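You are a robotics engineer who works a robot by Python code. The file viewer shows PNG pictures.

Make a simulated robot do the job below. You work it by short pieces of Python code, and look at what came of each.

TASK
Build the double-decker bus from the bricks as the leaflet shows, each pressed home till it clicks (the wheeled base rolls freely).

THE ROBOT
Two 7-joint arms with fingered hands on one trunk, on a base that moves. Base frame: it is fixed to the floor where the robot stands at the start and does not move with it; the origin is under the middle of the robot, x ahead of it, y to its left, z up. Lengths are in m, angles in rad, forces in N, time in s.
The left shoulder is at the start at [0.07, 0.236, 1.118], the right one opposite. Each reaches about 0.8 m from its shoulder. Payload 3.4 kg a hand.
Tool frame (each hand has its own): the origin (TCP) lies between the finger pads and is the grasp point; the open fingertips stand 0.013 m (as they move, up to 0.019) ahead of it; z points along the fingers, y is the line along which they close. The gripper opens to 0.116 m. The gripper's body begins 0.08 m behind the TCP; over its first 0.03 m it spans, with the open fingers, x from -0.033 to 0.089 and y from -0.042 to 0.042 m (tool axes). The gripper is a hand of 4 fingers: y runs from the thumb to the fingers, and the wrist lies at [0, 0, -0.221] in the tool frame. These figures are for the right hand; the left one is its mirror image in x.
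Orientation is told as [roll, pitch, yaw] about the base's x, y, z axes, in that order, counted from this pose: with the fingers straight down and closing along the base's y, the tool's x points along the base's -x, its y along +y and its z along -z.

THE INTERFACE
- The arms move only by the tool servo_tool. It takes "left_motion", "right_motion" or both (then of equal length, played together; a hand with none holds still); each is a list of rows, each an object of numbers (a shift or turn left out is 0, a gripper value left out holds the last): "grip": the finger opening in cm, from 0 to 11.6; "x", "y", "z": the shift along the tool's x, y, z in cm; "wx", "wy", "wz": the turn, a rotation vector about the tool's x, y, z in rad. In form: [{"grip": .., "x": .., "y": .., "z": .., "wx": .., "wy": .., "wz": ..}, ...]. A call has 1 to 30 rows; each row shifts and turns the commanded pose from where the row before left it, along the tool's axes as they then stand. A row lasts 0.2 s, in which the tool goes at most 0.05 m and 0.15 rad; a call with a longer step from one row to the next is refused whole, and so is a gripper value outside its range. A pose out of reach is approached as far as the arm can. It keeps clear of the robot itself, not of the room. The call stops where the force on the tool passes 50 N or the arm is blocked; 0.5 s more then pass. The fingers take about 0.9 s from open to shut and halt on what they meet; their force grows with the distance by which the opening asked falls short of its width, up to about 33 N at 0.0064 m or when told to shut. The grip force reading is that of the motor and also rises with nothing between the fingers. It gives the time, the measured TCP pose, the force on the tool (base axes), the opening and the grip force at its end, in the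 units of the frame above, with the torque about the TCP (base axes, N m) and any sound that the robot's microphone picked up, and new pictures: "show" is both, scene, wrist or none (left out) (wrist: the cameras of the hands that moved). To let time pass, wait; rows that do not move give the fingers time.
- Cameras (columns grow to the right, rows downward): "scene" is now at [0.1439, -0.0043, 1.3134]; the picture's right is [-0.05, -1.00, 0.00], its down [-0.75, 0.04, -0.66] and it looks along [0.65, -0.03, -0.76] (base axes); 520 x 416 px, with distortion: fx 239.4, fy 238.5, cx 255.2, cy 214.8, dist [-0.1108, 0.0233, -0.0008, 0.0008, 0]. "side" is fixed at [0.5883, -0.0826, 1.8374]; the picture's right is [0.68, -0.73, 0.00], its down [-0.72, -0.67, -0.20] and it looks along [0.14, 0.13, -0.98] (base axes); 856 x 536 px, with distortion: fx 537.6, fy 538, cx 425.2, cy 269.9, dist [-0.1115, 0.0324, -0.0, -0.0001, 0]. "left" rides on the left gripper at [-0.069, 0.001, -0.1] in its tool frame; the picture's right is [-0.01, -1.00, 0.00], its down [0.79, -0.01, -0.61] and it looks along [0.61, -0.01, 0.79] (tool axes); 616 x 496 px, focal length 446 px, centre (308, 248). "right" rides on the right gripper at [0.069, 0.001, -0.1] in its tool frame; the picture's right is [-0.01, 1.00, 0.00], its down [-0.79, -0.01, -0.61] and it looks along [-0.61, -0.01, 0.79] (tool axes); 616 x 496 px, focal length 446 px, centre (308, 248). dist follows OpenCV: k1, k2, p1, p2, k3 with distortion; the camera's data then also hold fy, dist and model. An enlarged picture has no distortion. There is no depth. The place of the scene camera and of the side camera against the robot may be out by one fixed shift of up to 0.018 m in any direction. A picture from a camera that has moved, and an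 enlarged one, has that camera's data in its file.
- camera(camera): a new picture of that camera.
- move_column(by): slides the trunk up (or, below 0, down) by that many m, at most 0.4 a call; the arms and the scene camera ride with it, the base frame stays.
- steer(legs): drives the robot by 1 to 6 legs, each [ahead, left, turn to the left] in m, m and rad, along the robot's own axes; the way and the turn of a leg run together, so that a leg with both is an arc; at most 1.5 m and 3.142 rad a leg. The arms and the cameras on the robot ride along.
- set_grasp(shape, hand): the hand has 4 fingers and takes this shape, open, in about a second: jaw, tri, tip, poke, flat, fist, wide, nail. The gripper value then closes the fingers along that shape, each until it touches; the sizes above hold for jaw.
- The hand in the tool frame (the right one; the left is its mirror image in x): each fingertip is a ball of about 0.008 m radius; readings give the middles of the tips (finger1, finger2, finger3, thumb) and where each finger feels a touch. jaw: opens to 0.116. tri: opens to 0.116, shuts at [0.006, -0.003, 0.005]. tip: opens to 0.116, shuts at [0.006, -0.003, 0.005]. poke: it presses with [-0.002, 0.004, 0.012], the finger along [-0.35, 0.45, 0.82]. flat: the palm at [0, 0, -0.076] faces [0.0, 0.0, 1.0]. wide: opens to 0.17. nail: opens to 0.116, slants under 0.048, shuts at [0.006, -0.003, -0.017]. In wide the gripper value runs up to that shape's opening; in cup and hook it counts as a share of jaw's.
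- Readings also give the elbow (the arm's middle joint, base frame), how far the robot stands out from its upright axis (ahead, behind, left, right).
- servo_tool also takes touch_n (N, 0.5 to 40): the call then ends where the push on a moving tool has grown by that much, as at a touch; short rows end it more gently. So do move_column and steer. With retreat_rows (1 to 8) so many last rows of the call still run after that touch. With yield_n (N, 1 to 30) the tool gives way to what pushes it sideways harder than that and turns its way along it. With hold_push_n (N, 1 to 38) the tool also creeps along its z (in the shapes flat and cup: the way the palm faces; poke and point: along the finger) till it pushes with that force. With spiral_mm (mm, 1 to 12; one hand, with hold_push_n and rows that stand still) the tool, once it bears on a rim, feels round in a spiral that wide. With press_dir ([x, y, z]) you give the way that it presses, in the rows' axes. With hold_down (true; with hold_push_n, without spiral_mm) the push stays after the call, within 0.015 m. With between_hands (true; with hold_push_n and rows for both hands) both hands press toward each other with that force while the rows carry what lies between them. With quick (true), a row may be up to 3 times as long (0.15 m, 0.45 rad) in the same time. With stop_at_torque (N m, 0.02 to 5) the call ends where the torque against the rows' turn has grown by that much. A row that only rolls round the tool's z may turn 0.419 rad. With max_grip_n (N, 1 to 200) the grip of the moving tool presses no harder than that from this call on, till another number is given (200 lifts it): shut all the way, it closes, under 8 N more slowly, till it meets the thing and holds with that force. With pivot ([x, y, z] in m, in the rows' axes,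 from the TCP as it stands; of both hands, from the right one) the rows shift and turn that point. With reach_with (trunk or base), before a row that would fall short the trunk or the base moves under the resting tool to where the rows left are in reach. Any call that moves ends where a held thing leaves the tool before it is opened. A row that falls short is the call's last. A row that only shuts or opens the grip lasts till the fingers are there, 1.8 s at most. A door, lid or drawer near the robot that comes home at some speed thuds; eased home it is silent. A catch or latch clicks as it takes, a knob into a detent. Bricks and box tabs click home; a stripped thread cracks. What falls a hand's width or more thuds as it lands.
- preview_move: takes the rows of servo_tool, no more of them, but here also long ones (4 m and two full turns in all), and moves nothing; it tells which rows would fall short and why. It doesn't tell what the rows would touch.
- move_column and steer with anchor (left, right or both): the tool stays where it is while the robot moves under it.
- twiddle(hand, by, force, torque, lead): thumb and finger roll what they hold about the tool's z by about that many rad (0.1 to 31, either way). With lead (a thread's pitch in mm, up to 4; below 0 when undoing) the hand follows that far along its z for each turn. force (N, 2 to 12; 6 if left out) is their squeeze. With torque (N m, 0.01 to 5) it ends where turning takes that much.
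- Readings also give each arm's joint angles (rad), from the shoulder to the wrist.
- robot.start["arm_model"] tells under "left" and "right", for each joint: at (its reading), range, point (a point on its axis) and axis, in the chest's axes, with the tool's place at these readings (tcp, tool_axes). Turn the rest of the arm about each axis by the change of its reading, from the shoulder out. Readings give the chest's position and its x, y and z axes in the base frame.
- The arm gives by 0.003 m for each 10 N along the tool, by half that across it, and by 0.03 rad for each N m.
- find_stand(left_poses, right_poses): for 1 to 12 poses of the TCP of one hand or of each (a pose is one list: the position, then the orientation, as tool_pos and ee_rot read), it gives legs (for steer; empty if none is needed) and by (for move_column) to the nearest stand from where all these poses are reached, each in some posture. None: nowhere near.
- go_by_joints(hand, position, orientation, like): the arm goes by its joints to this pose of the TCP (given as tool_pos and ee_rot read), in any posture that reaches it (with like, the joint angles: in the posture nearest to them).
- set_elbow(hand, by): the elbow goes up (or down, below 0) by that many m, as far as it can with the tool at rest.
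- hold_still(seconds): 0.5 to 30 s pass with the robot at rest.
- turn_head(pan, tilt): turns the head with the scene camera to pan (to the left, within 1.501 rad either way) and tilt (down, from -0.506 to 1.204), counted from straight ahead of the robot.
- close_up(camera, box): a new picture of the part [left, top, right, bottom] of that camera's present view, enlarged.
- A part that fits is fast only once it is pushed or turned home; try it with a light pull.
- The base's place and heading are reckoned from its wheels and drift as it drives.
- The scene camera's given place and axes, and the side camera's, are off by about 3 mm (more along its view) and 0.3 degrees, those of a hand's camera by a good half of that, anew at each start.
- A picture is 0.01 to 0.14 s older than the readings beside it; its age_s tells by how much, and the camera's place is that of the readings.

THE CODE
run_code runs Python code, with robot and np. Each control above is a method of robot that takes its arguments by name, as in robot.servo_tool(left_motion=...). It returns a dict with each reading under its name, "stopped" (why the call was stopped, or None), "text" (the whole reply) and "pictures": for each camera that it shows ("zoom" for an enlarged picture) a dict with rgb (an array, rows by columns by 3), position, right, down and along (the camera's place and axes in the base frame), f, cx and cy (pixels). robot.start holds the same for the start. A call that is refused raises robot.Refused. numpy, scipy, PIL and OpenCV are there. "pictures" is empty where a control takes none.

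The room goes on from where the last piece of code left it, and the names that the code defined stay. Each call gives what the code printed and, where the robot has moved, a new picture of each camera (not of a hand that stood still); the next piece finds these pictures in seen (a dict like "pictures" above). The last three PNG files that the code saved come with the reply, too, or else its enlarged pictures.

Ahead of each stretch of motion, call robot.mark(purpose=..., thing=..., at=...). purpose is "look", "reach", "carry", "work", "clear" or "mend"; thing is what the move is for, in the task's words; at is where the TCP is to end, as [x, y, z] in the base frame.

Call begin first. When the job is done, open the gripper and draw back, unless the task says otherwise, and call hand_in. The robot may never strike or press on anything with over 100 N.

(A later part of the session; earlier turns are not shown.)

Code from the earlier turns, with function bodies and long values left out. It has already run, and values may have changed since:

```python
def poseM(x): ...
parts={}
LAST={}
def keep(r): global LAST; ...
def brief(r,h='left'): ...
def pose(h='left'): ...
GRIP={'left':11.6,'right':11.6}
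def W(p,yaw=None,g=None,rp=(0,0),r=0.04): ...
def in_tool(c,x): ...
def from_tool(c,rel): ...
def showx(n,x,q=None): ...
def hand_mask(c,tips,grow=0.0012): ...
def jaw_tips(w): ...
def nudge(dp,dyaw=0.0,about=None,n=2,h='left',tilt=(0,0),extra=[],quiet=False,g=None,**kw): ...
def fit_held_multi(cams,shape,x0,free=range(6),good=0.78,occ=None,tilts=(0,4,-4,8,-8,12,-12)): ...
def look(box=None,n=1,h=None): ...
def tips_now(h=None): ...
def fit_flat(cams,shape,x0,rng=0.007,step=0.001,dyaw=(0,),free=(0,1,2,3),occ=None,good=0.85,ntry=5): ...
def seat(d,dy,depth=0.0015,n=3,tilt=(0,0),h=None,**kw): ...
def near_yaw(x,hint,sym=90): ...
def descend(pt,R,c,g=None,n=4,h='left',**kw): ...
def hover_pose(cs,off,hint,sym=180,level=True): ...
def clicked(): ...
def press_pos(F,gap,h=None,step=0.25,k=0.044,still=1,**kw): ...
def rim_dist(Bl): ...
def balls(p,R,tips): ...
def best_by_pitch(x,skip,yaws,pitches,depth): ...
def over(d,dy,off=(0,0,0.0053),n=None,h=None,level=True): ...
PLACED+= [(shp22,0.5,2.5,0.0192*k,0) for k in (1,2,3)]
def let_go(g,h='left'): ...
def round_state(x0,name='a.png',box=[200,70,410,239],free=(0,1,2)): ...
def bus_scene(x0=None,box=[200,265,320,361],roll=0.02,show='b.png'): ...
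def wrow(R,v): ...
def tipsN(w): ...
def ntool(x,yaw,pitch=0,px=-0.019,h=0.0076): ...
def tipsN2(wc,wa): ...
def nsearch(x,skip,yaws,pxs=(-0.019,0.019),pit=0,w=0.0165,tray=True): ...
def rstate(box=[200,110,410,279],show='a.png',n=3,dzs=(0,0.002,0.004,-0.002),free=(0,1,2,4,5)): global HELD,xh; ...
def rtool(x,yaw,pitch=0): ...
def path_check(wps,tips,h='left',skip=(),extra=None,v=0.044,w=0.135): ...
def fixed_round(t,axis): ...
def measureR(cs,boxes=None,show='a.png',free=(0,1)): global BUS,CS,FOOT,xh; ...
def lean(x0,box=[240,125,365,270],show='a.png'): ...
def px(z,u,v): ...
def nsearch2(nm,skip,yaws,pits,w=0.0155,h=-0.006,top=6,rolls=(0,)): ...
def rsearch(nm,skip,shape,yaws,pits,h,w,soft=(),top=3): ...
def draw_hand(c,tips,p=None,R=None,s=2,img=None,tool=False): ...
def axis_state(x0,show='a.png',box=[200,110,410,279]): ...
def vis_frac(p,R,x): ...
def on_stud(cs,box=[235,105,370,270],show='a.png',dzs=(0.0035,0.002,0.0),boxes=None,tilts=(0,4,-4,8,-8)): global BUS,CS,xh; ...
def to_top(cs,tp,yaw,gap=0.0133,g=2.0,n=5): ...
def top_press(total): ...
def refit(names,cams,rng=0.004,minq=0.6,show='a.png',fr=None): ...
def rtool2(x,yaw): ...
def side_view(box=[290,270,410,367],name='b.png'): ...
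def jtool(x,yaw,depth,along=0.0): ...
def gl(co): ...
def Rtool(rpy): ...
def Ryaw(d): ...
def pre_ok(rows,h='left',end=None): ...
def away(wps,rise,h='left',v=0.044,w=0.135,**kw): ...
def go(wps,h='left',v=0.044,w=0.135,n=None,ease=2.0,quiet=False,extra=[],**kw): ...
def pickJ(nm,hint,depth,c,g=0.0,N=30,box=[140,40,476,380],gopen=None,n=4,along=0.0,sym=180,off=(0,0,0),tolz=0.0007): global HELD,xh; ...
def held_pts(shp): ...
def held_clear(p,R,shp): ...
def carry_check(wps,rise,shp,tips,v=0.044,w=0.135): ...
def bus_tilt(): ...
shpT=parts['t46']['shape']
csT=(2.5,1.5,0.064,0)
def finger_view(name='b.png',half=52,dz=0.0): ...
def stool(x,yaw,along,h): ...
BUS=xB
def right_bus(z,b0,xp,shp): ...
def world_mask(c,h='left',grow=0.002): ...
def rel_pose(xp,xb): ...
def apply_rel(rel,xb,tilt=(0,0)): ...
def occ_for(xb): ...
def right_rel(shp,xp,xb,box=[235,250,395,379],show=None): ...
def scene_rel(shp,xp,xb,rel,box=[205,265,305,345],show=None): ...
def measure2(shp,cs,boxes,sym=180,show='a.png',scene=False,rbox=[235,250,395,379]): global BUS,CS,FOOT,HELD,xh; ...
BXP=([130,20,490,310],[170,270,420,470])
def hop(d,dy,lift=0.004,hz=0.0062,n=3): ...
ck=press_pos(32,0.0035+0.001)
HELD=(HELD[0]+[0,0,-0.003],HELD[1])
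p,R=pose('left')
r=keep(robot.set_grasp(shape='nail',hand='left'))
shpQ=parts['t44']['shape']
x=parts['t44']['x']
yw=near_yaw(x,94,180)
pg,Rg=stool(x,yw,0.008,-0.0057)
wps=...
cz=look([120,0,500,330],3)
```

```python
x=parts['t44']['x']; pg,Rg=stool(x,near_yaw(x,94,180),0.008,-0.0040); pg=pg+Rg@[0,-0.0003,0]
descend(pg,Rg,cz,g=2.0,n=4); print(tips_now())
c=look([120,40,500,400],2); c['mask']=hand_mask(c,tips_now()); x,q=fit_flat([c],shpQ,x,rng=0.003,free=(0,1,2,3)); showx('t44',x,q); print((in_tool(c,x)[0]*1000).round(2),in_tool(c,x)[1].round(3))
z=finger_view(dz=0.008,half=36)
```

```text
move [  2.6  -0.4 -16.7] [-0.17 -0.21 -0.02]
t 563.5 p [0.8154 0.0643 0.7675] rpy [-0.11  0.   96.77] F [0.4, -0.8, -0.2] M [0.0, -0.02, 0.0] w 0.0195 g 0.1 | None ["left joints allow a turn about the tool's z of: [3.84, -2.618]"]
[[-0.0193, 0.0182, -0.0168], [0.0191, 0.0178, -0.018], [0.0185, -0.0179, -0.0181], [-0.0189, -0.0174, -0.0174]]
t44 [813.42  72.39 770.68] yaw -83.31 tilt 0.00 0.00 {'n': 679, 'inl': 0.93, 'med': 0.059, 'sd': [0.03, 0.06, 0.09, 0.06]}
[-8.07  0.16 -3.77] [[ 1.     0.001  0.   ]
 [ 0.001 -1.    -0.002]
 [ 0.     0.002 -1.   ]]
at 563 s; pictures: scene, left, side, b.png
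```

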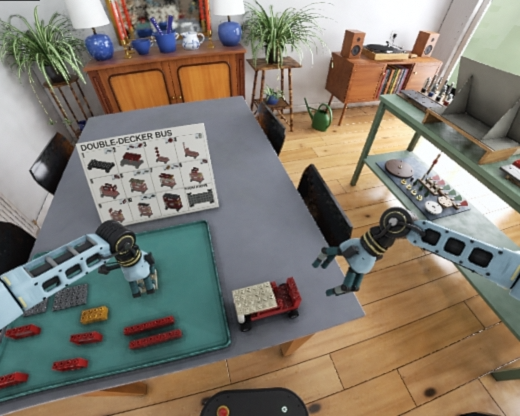

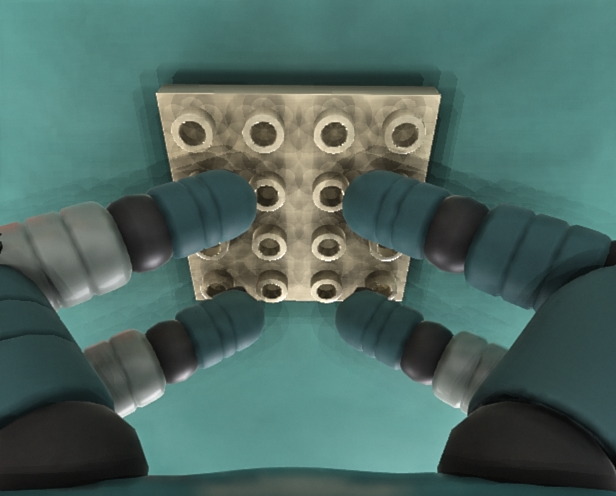

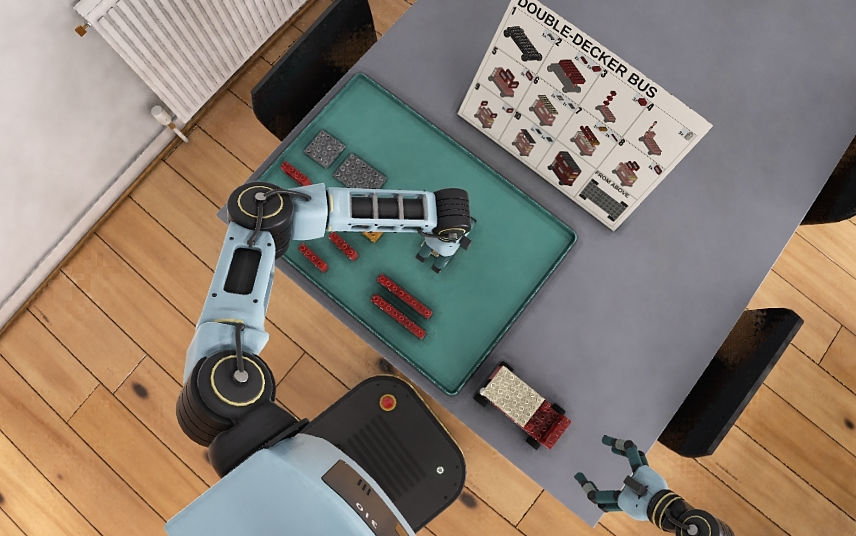

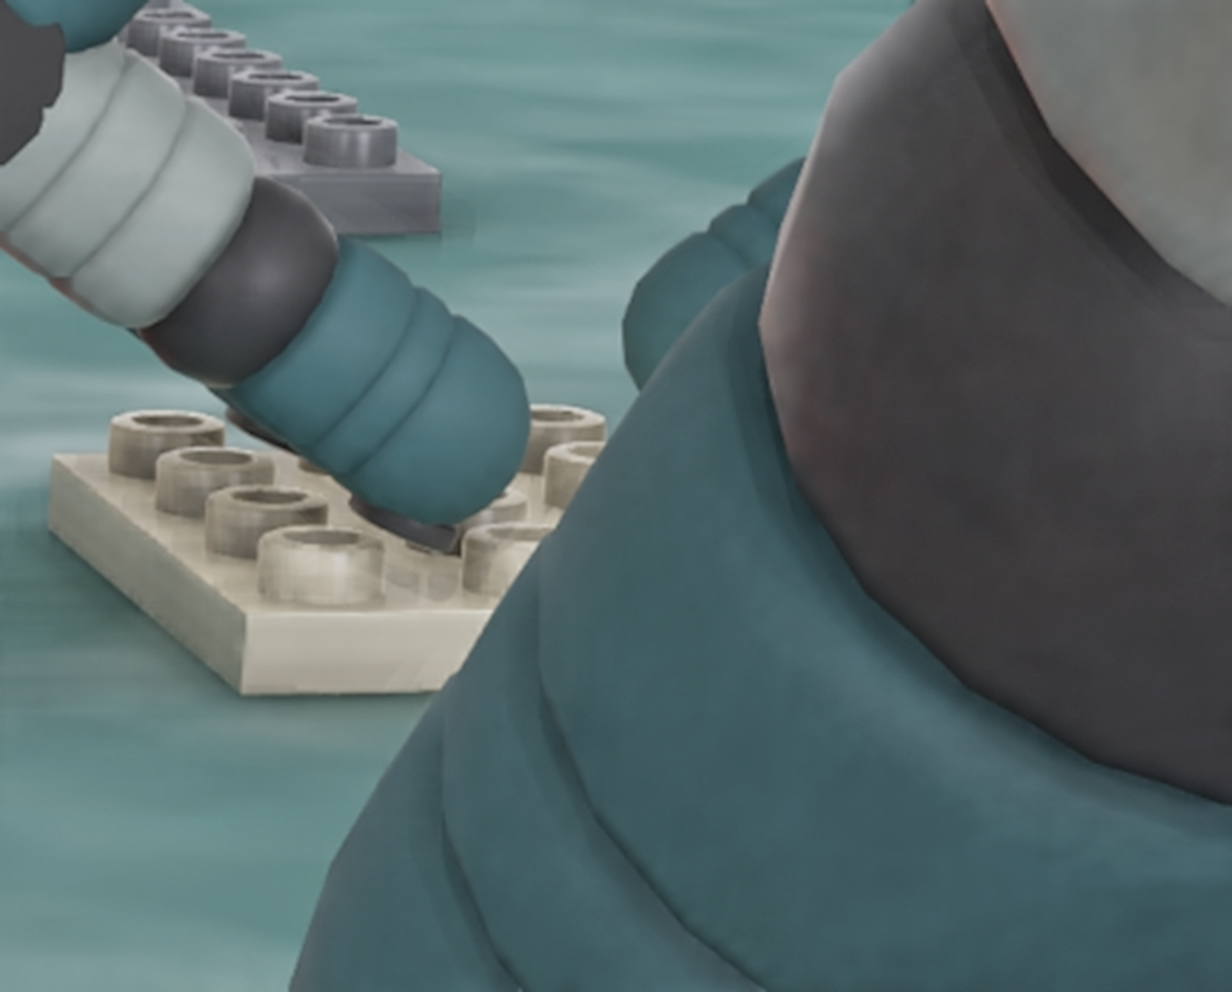

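```python
r=keep(robot.servo_tool(left_motion=[dict(z=0.15),dict(z=0.15),dict(z=0.0),dict(z=0.0),dict(grip=0.0),dict(z=0.0),dict(z=0.0)],max_grip_n=8,hold_push_n=4)); GRIP['left']=0; brief(r); print(tips_now())
c=look([120,40,500,400],2); c['mask']=hand_mask(c,tips_now()); xh,q=fit_held_multi([c],shpQ,x); showx('t44',xh,q); HELD=in_tool(c,xh); print((HELD[0]*1000).round(2),HELD[1][:,2].round(3))
z=finger_view(dz=0.008,half=36)
```

```text
t 565.1 p [0.8164 0.0639 0.765 ] rpy [-0.23  0.   96.77] F [-0.8, 0.2, 4.5] M [-0.02, 0.01, -0.01] w 0.0143 g 7.5 | None ['left_mean force: [-0.38, 1.07, 5.71]', 'left_touch: [[-0.0165, 0.0132, -0.0094], [0.0154, 0.0129, -0.0091], [0.0163, -0.0115, -0.0087], [-0.0173, -0.012, -0.0099]]', "left joints allow a turn about the tool's z of: [3.84, -2.269]"]
[[-0.0191, 0.0162, -0.0172], [0.0187, 0.0159, -0.0168], [0.0183, -0.015, -0.0177], [-0.0188, -0.0152, -0.0175]]
t44 [814.1   72.04 770.71] yaw -83.42 tilt -0.34 0.09 {'n': 612, 'inl': 0.91, 'med': 0.054, 'sd': [0.03, 0.06, 0.1, 0.07, 0.15, 0.17]}
[-8.86  0.39 -5.88] [-0.005 -0.008 -1.   ]
at 565 s; pictures: scene, left, side, b.png
```

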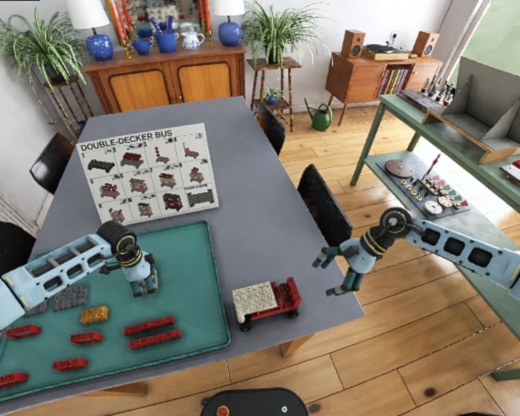

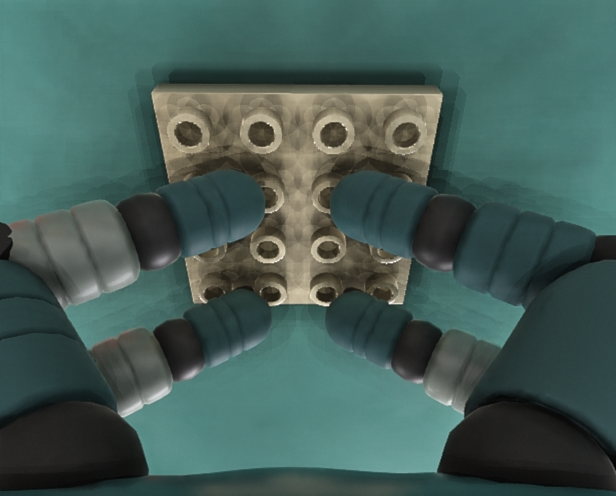

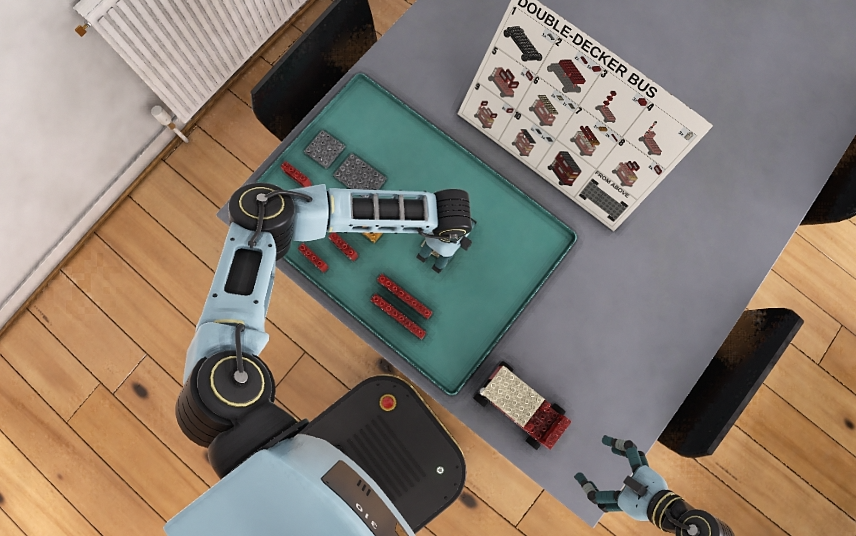

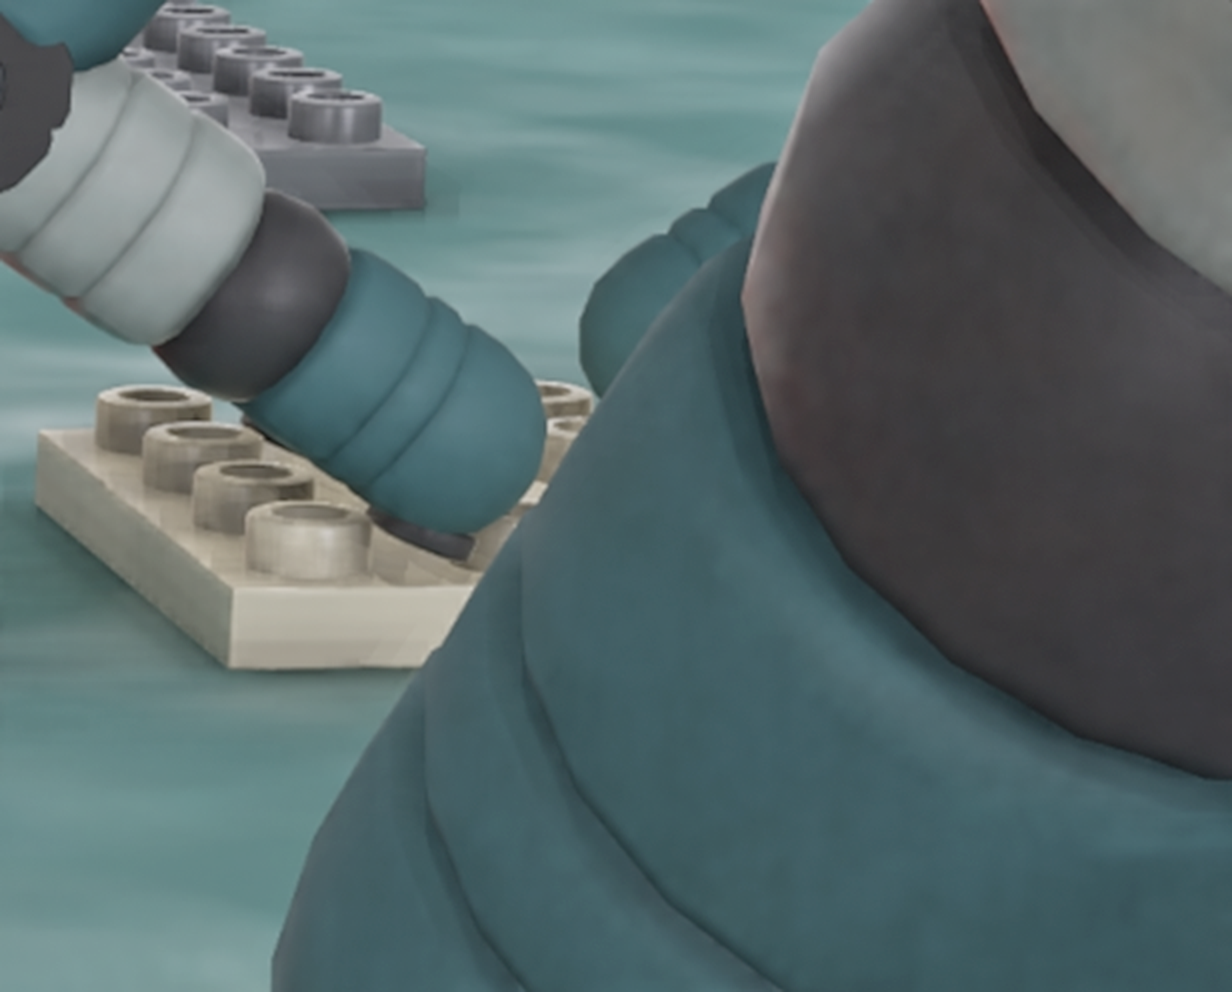

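```python
csQ=(7.5,1.5,0.064,0); parts.pop('t44'); H0=HELD[0].copy()
BUS[:2]=[0.6755,-0.2566]
pt,e=hover_pose(csQ,(0.0008,0,0.015),94); print(pt,e)
robot.mark(purpose='carry',thing='tan 4x4 plate',at=list(map(float,pt)))
wps=[W([0.745,-0.075,0.783],yaw=94)]
carry_check(wps,0.014,shpQ,tips_now(),v=0.03)
away(wps,0.014,v=0.03); print(tips_now())
c=look([120,40,500,400],2); c['mask']=hand_mask(c,tips_now()); xh,q=fit_held_multi([c],shpQ,from_tool(c,HELD)); showx('t44',xh,q); print((in_tool(c,xh)[0]*1000).round(2),in_tool(c,xh)[1][:,2].round(3))
z=finger_view(dz=0.008,half=60)
```

```text
[ 0.67949121 -0.31408984  0.86497435] [-0.43923506 -0.29837663 93.5319505 ]
rows 8 part [(26.4, 'l8A', 6), (83.3, 'y24', 0)] hand [(32.0, 'l8A', 4)]
t 568.0 p [ 0.7437 -0.0735  0.7835] rpy [ 0.29  0.23 93.85] F [-0.4, -0.3, -0.1] M [0.03, -0.03, 0.0] w 0.0137 g 7.8 | None ['left_touch: [[-0.0171, 0.0134, -0.0091], [0.0158, 0.0128, -0.0082], [0.0156, -0.0121, -0.0087], [-0.016, -0.0116, -0.0091]]', "left joints allow a turn about the tool's z of: [4.363, -2.269]"]
   err mm [-1.3  1.5  0.5] rows 12
[[-0.0191, 0.0162, -0.0172], [0.0186, 0.0145, -0.0173], [0.0184, -0.015, -0.0168], [-0.0188, -0.0152, -0.0175]]
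t44 [744.01 -66.41 788.49] yaw -85.91 tilt -0.27 0.14 {'n': 597, 'inl': 0.88, 'med': 0.052, 'sd': [0.03, 0.06, 0.09, 0.07, 0.14, 0.18]}
[-8.82  0.3  -5.48] [ 0.001  0.003 -1.   ]
at 568 s; pictures: scene, left, side, b.png
```

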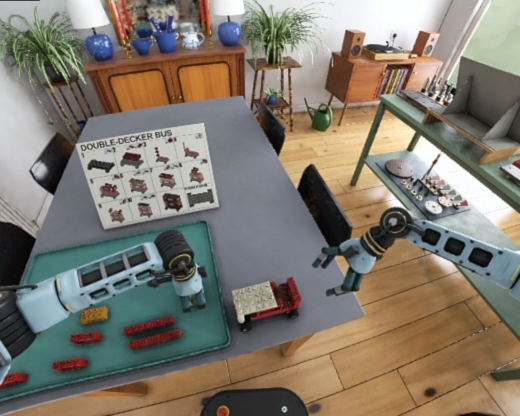

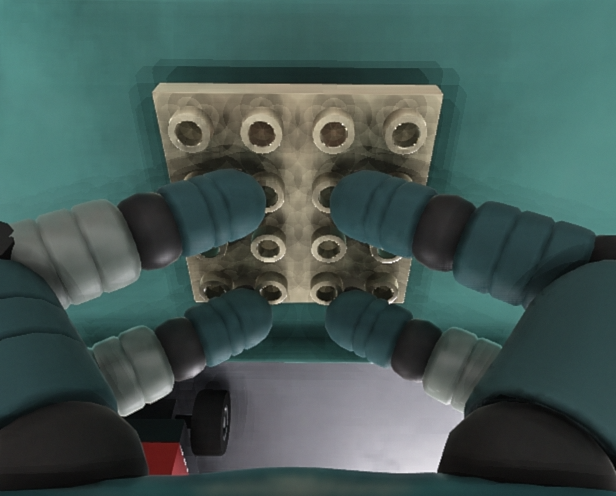

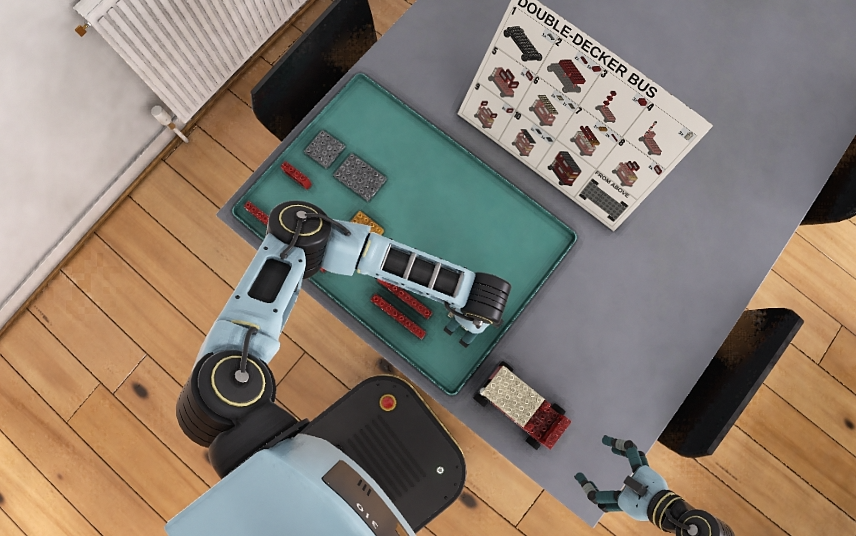

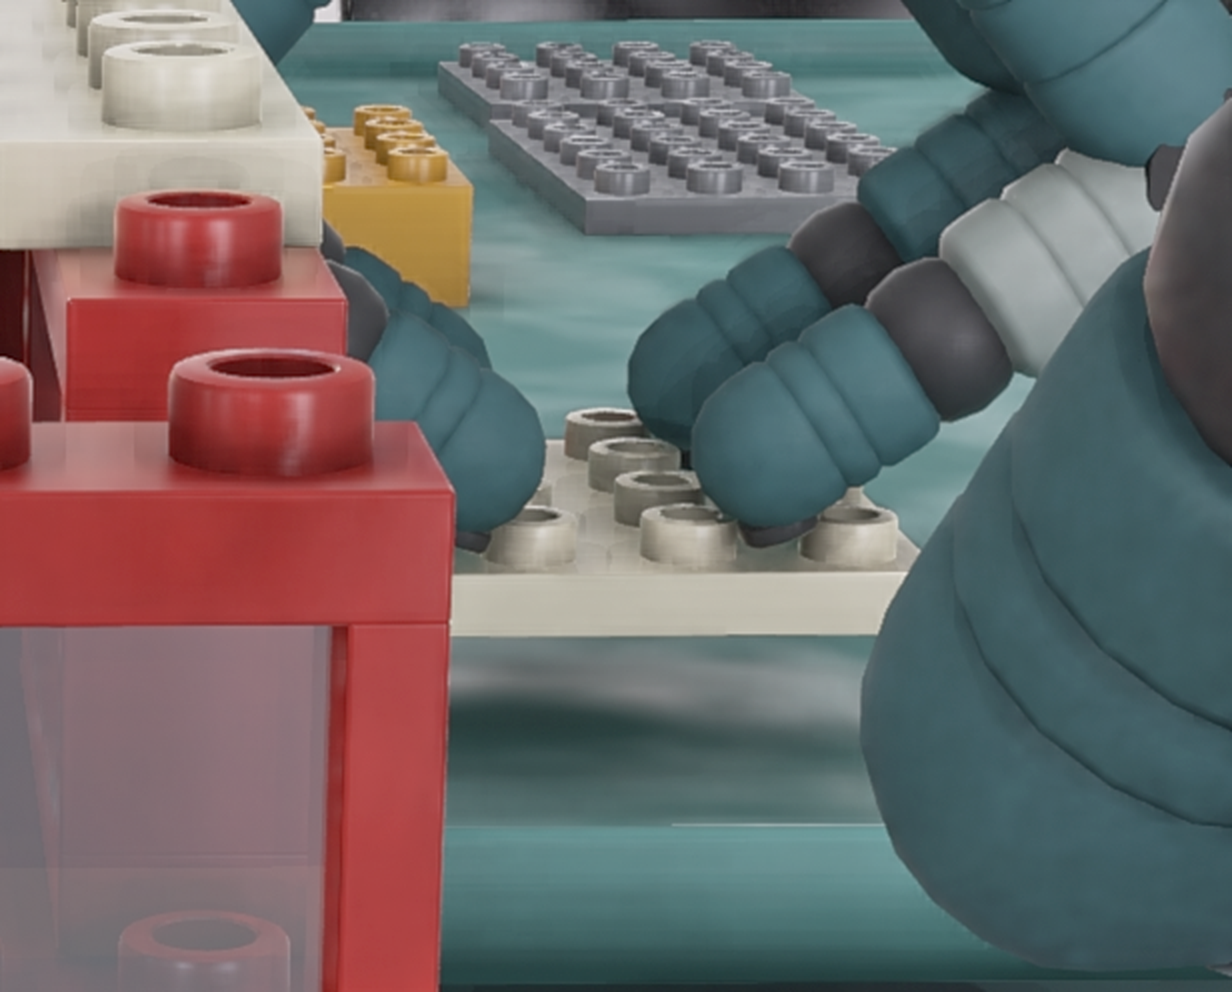

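```python
HELD=in_tool(c,xh)
r=keep(robot.hold_still(seconds=2)); brief(r); print(tips_now())
c=look([120,40,500,400],3); c['mask']=hand_mask(c,tips_now()); xh,q=fit_held_multi([c],shpQ,from_tool(c,HELD)); showx('t44',xh,q); print((in_tool(c,xh)[0]*1000).round(2),in_tool(c,xh)[1][:,2].round(3))
z2=finger_view(dz=0.008,half=60)
a=z['rgb'].astype(float).mean(2); b=z2['rgb'].astype(float).mean(2); print(np.abs(a-b).mean(),np.abs(a-b).max())
```

```text
t 570.0 p [ 0.7438 -0.0736  0.7835] rpy [ 0.4   0.4  93.91] F [0.1, -0.3, -0.9] M [-0.01, -0.03, 0.01] w 0.0133 g 8.4 | None ['left_mean force: [-0.04, 0.23, -0.25]', 'left_touch: [[-0.0169, 0.0124, -0.0092], [0.0163, 0.0132, -0.0094], [0.0166, -0.0124, -0.0087], [-0.0157, -0.0139, -0.0097]]']
[[-0.0193, 0.0155, -0.0168], [0.0186, 0.0145, -0.0173], [0.0184, -0.015, -0.0168], [-0.0188, -0.0152, -0.0175]]
t44 [744.34 -66.46 788.5 ] yaw -85.97 tilt -0.44 1.27 {'n': 593, 'inl': 0.89, 'med': 0.051, 'sd': [0.03, 0.05, 0.09, 0.07, 0.15, 0.18]}
[-8.82  0.04 -5.36] [-0.    -0.016 -1.   ]
3.677617913000977 138.0
at 570 s; pictures: scene, side, b.png
```

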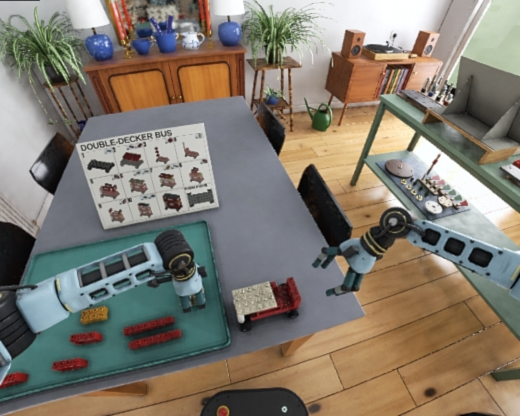

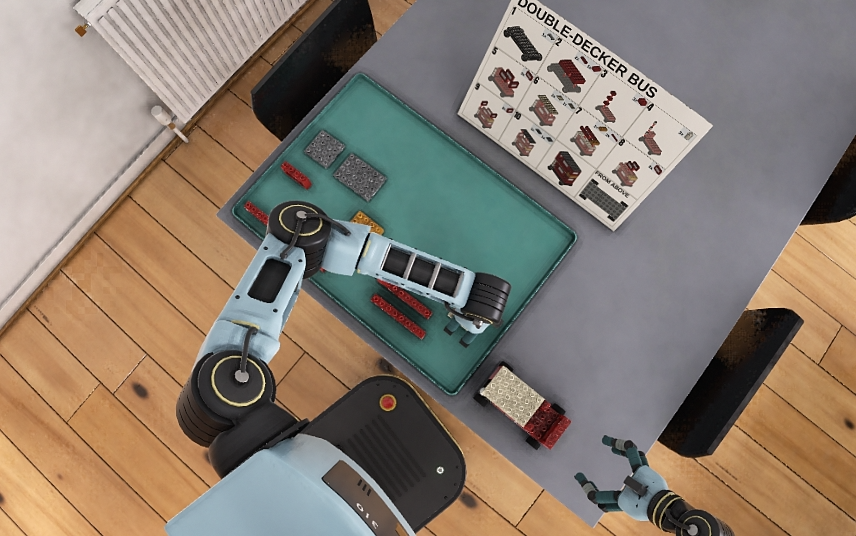

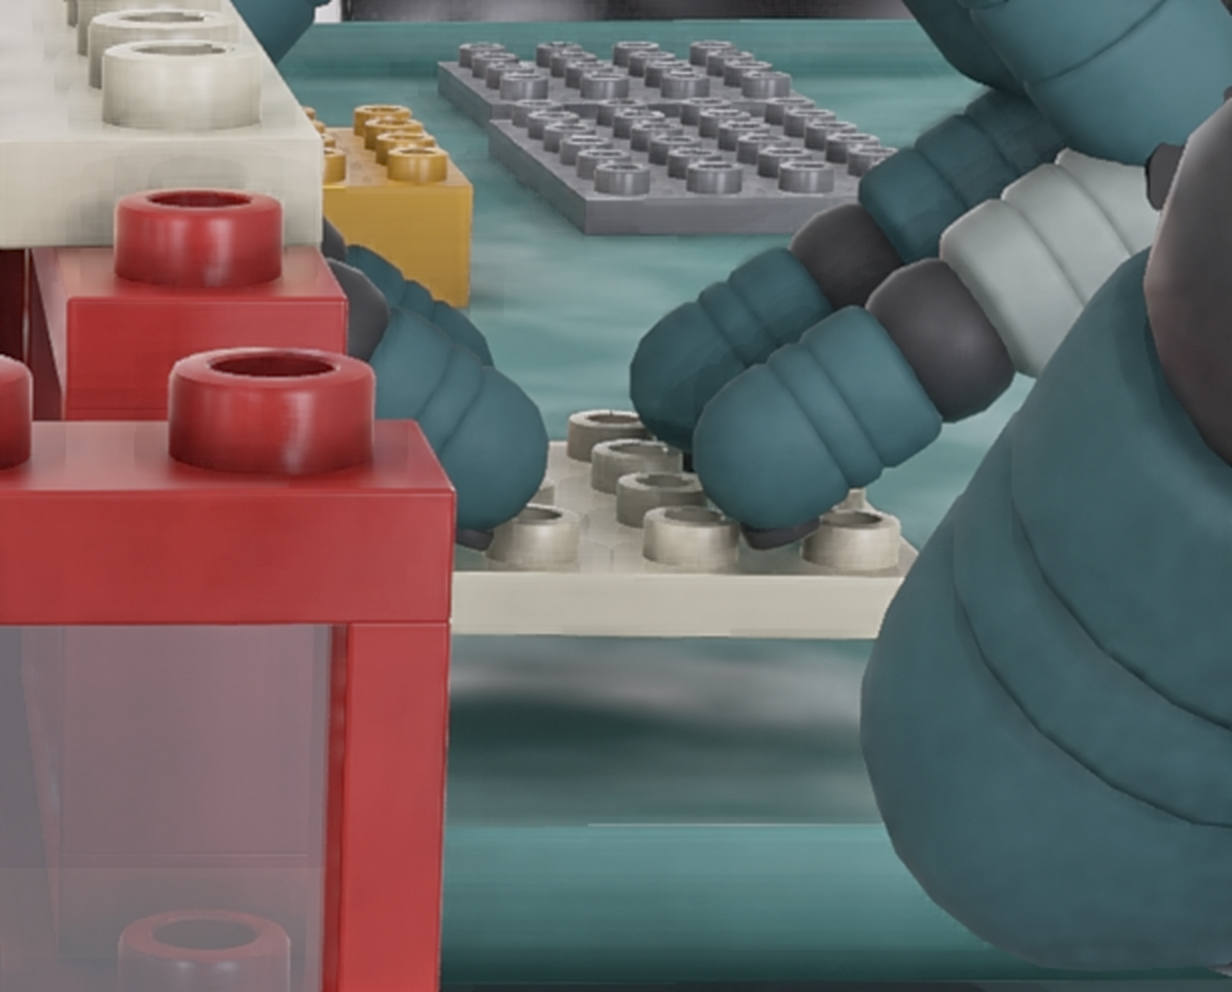

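```python
HELD=in_tool(c,xh)
pt,e=hover_pose(csQ,(0.0012,0,0.016),94); print(pt,e)
wps=[W([0.715,-0.105,0.876],yaw=93.7,rp=e[:2],r=0.045),W([0.678,-0.24,0.876],yaw=e[2],rp=e[:2],r=0.04),W(pt,yaw=e[2],rp=e[:2])]
carry_check(wps,0.0,shpQ,tips_now(),v=0.036)
go(wps,v=0.036); print(tips_now())
BXQ=([130,0,490,290],[130,130,490,420])
if LAST['left_gripper_width']>0.011: d,dy=measure2(shpQ,csQ,BXQ[:1],sym=90,rbox=[200,215,430,400])
```

```text
[ 0.67919547 -0.31449928  0.8665385 ] [-9.23047710e-01 -2.41063838e-02  9.34669961e+01]
rows 11 part [(6.0, 'bus13', 10), (28.8, 'l8A', 0), (54.6, 'bus6', 2)] hand [(18.7, 'bus13', 9), (22.2, 'bus12', 10), (48.2, 'l8A', 0)]
t 573.4 p [ 0.6803 -0.3153  0.864 ] rpy [-1.09 -0.29 93.51] F [-0.3, 1.3, -0.6] M [0.0, 0.03, 0.0] w 0.0133 g 8.0 | None ['left_touch: [[-0.0161, 0.0119, -0.0089], [0.0155, 0.0119, -0.0091], [0.0156, -0.0128, -0.0083], [-0.0164, -0.0135, -0.0084]]', "left joints allow a turn about the tool's z of: [4.712, -1.571]"]
   err mm [ 1.1  -0.8  -2.54] rows 11
[[-0.0193, 0.0155, -0.0168], [0.0186, 0.0145, -0.0173], [0.0184, -0.015, -0.0168], [-0.0188, -0.0152, -0.0175]]
held [ 679.15 -307.03  869.55] yaw -86.51 tilt 0.26 -0.24 {'n': 543, 'inl': 0.9, 'med': 0.05, 'sd': [0.04, 0.06, 0.1, 0.1, 0.16, 0.24]}
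bus  [ 675.33 -257.94  791.63] yaw -86.58 tilt 0.00 0.00 {'n': 197, 'inl': 0.91, 'med': 0.056, 'sd': [0.06, 0.04, 0.12]}
left alone [ 1.34  0.88 13.46] right [ 1.34  0.77 13.92] (0.9, 0.8)
OFF along/across/up [ 1.23  0.83 13.92] yaw 0.07 tilt [ 0.6  -0.53] in hand [-8.58 -0.26 -5.07]
at 573 s; pictures: scene, left, side, b.png, a.png
```

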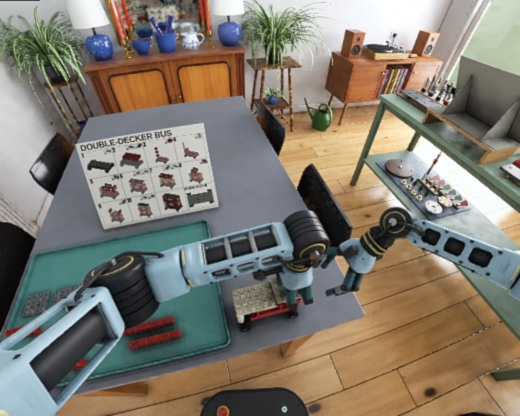

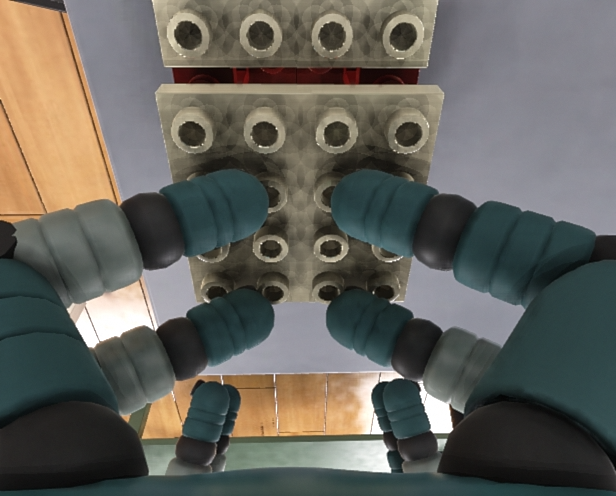

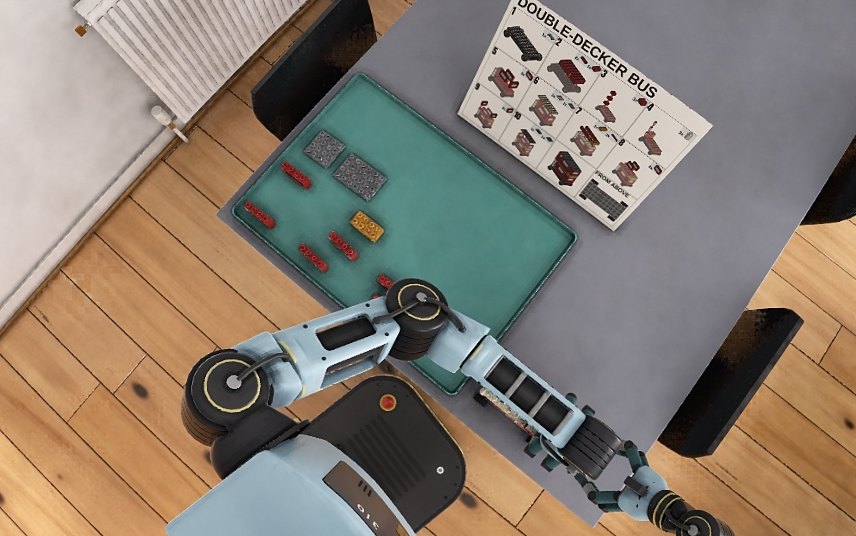

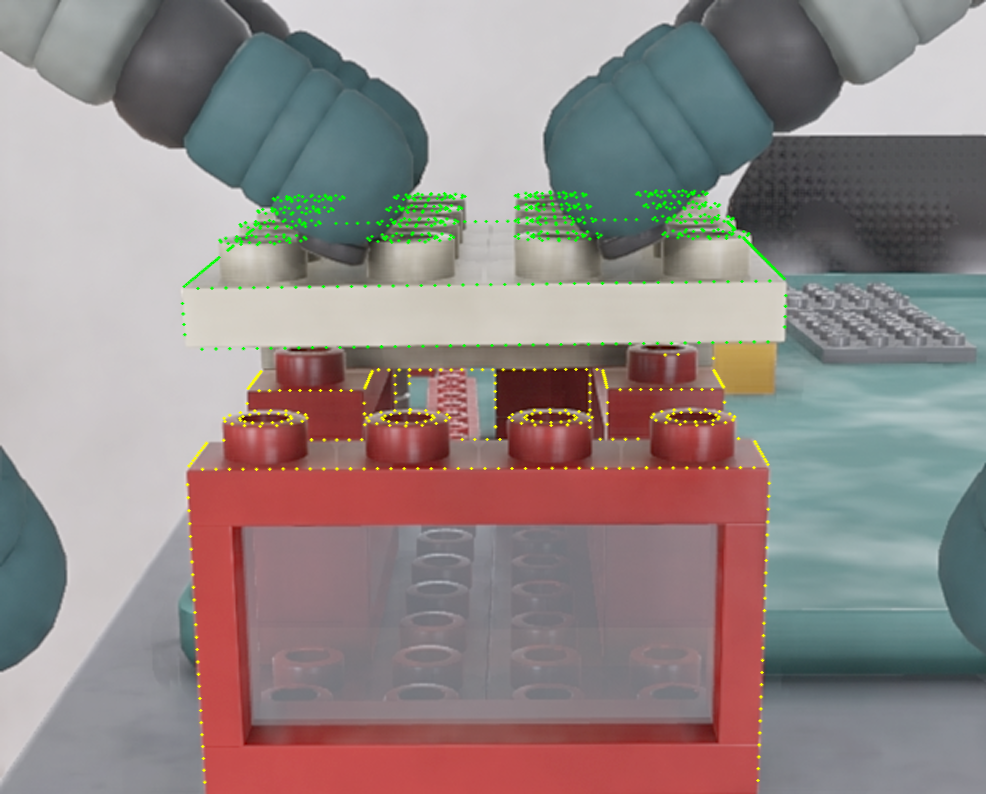

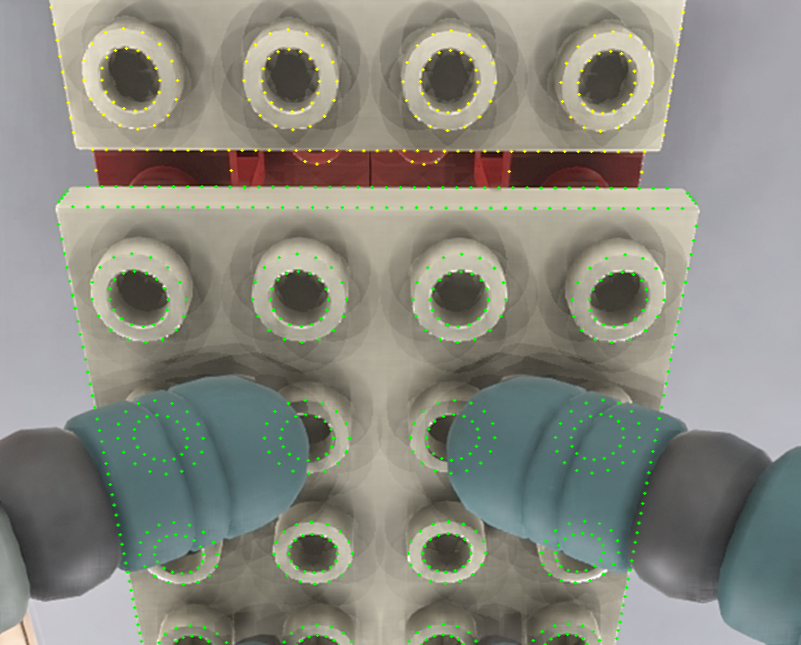

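```python
Rb,_=poseM(BUS); dp=-Rb@(d-[0.0011,0,0.0056])
nudge(dp,0,about=FOOT,n=3,tilt=(-0.4,0.3))
d,dy=measure2(shpQ,csQ,BXQ[:1],sym=90,rbox=[200,215,430,400])
```

```text
t 574.3 p [ 0.6795 -0.3145  0.8559] rpy [-0.97  0.17 93.45] F [-0.5, -0.4, 0.1] M [0.0, 0.02, 0.0] w 0.0133 g 7.8 | None ['left_touch: [[-0.0163, 0.0116, -0.009], [0.0166, 0.0122, -0.0087], [0.0161, -0.0129, -0.0085], [-0.0163, -0.0123, -0.0075]]', "left joints allow a turn about the tool's z of: [4.712, -1.571]"]
held [ 679.43 -306.6   860.15] yaw -86.51 tilt -0.12 -0.03 {'n': 498, 'inl': 0.91, 'med': 0.042, 'sd': [0.04, 0.07, 0.11, 0.11, 0.16, 0.24]}
bus  [ 676.03 -257.9   790.85] yaw -86.54 tilt 0.00 0.00 {'n': 189, 'inl': 0.96, 'med': 0.059, 'sd': [0.05, 0.04, 0.12]}
left alone [0.91 0.45 4.95] right [0.91 0.49 5.31] (0.74, 0.82)
OFF along/across/up [0.82 0.47 5.31] yaw 0.03 tilt [ 0.22 -0.32] in hand [-8.71 -0.25 -5.22]
at 574 s; pictures: scene, left, side, b.png, a.png
```

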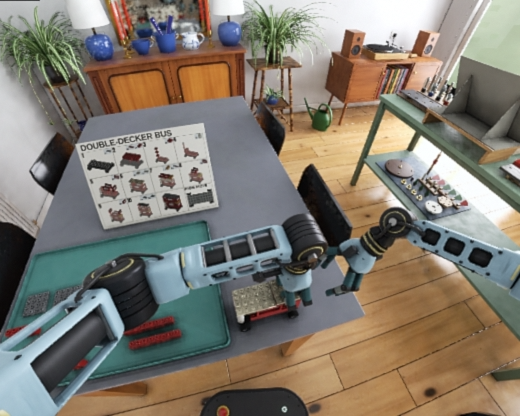

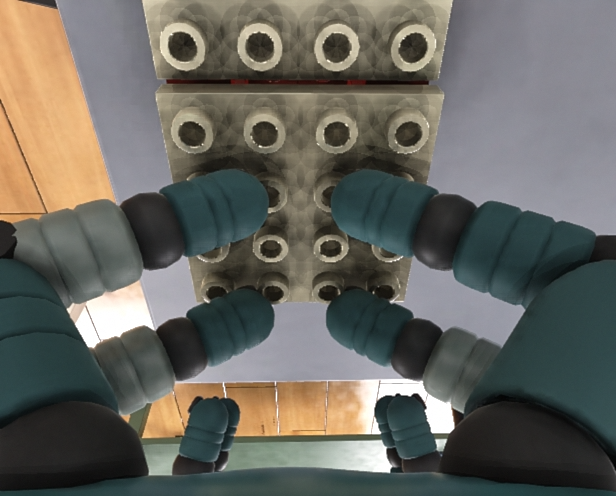

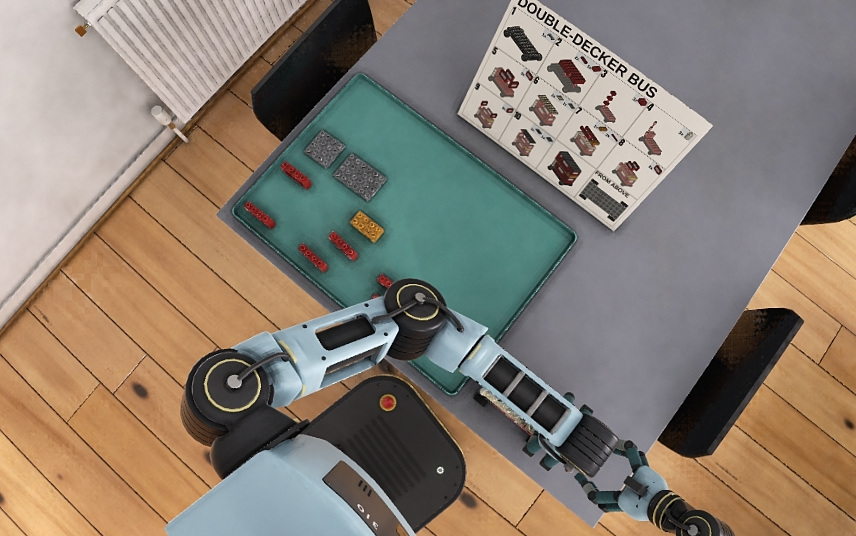

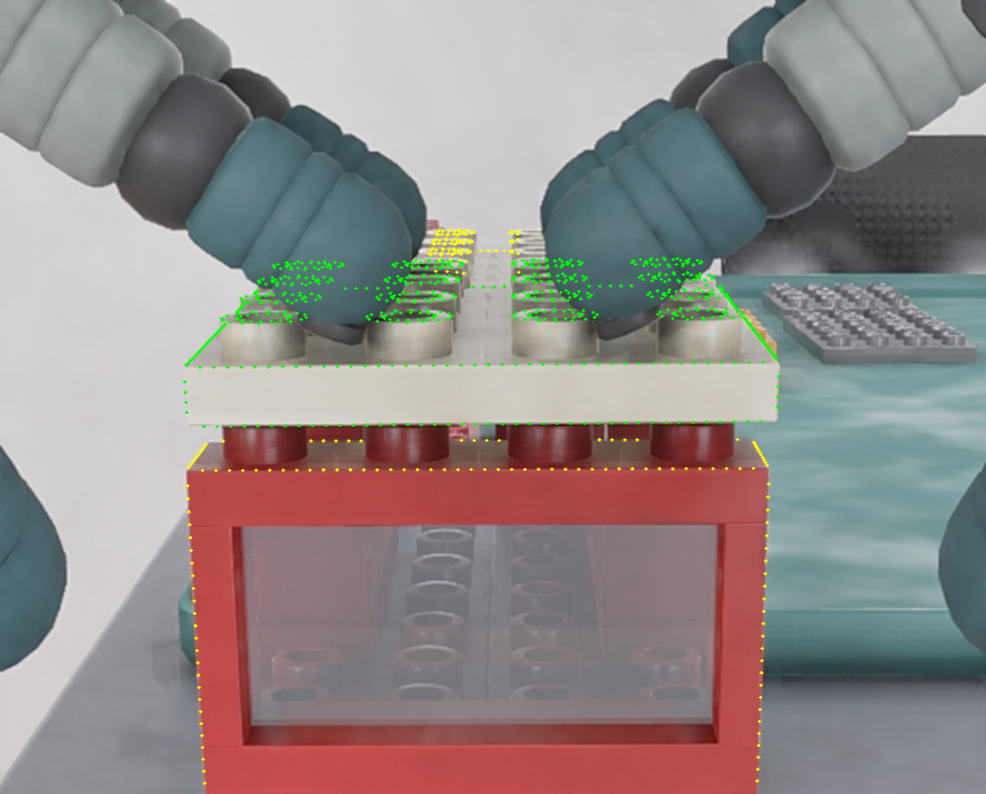

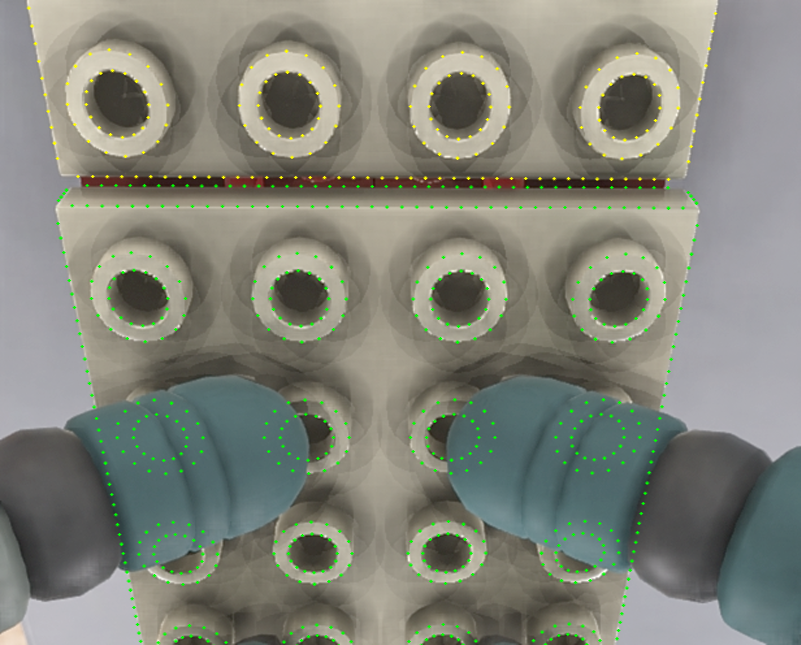

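```python
robot.mark(purpose='work',thing='press the tan 4x4 plate home',at=[0.679,-0.314,0.851])
seat(d,dy,depth=0.0015); print(clicked())
d,dy=measure2(shpQ,csQ,BXQ[:1],sym=90,rbox=[200,215,430,400])
```

```text
t 575.3 p [ 0.6787 -0.3135  0.8532] rpy [-0.97  0.17 93.45] F [0.2, 0.0, 3.5] M [0.05, 0.05, -0.06] w 0.0134 g 7.9 | None ['left_touch: [[-0.0161, 0.0122, -0.0087], [0.016, 0.0117, -0.0092], [0.0162, -0.0132, -0.0094], [-0.0164, -0.0128, -0.0076]]', "left joints allow a turn about the tool's z of: [4.712, -1.571]"]
False
held [ 677.51 -305.85  859.57] yaw -86.64 tilt -0.15 -0.08 {'n': 497, 'inl': 0.9, 'med': 0.041, 'sd': [0.04, 0.07, 0.11, 0.11, 0.16, 0.24]}
bus  [ 674.72 -257.98  791.82] yaw -86.62 tilt 0.00 0.00 {'n': 146, 'inl': 0.94, 'med': 0.065, 'sd': [0.06, 0.05, 0.16]}
left alone [ 0.04 -0.03  3.4 ] right [ 0.04 -0.04  3.74] (0.73, 0.88)
OFF along/across/up [-0.05 -0.04  3.74] yaw -0.02 tilt [ 0.19 -0.37] in hand [-8.71 -0.27 -5.29]
at 575 s; pictures: scene, side, b.png, a.png
```

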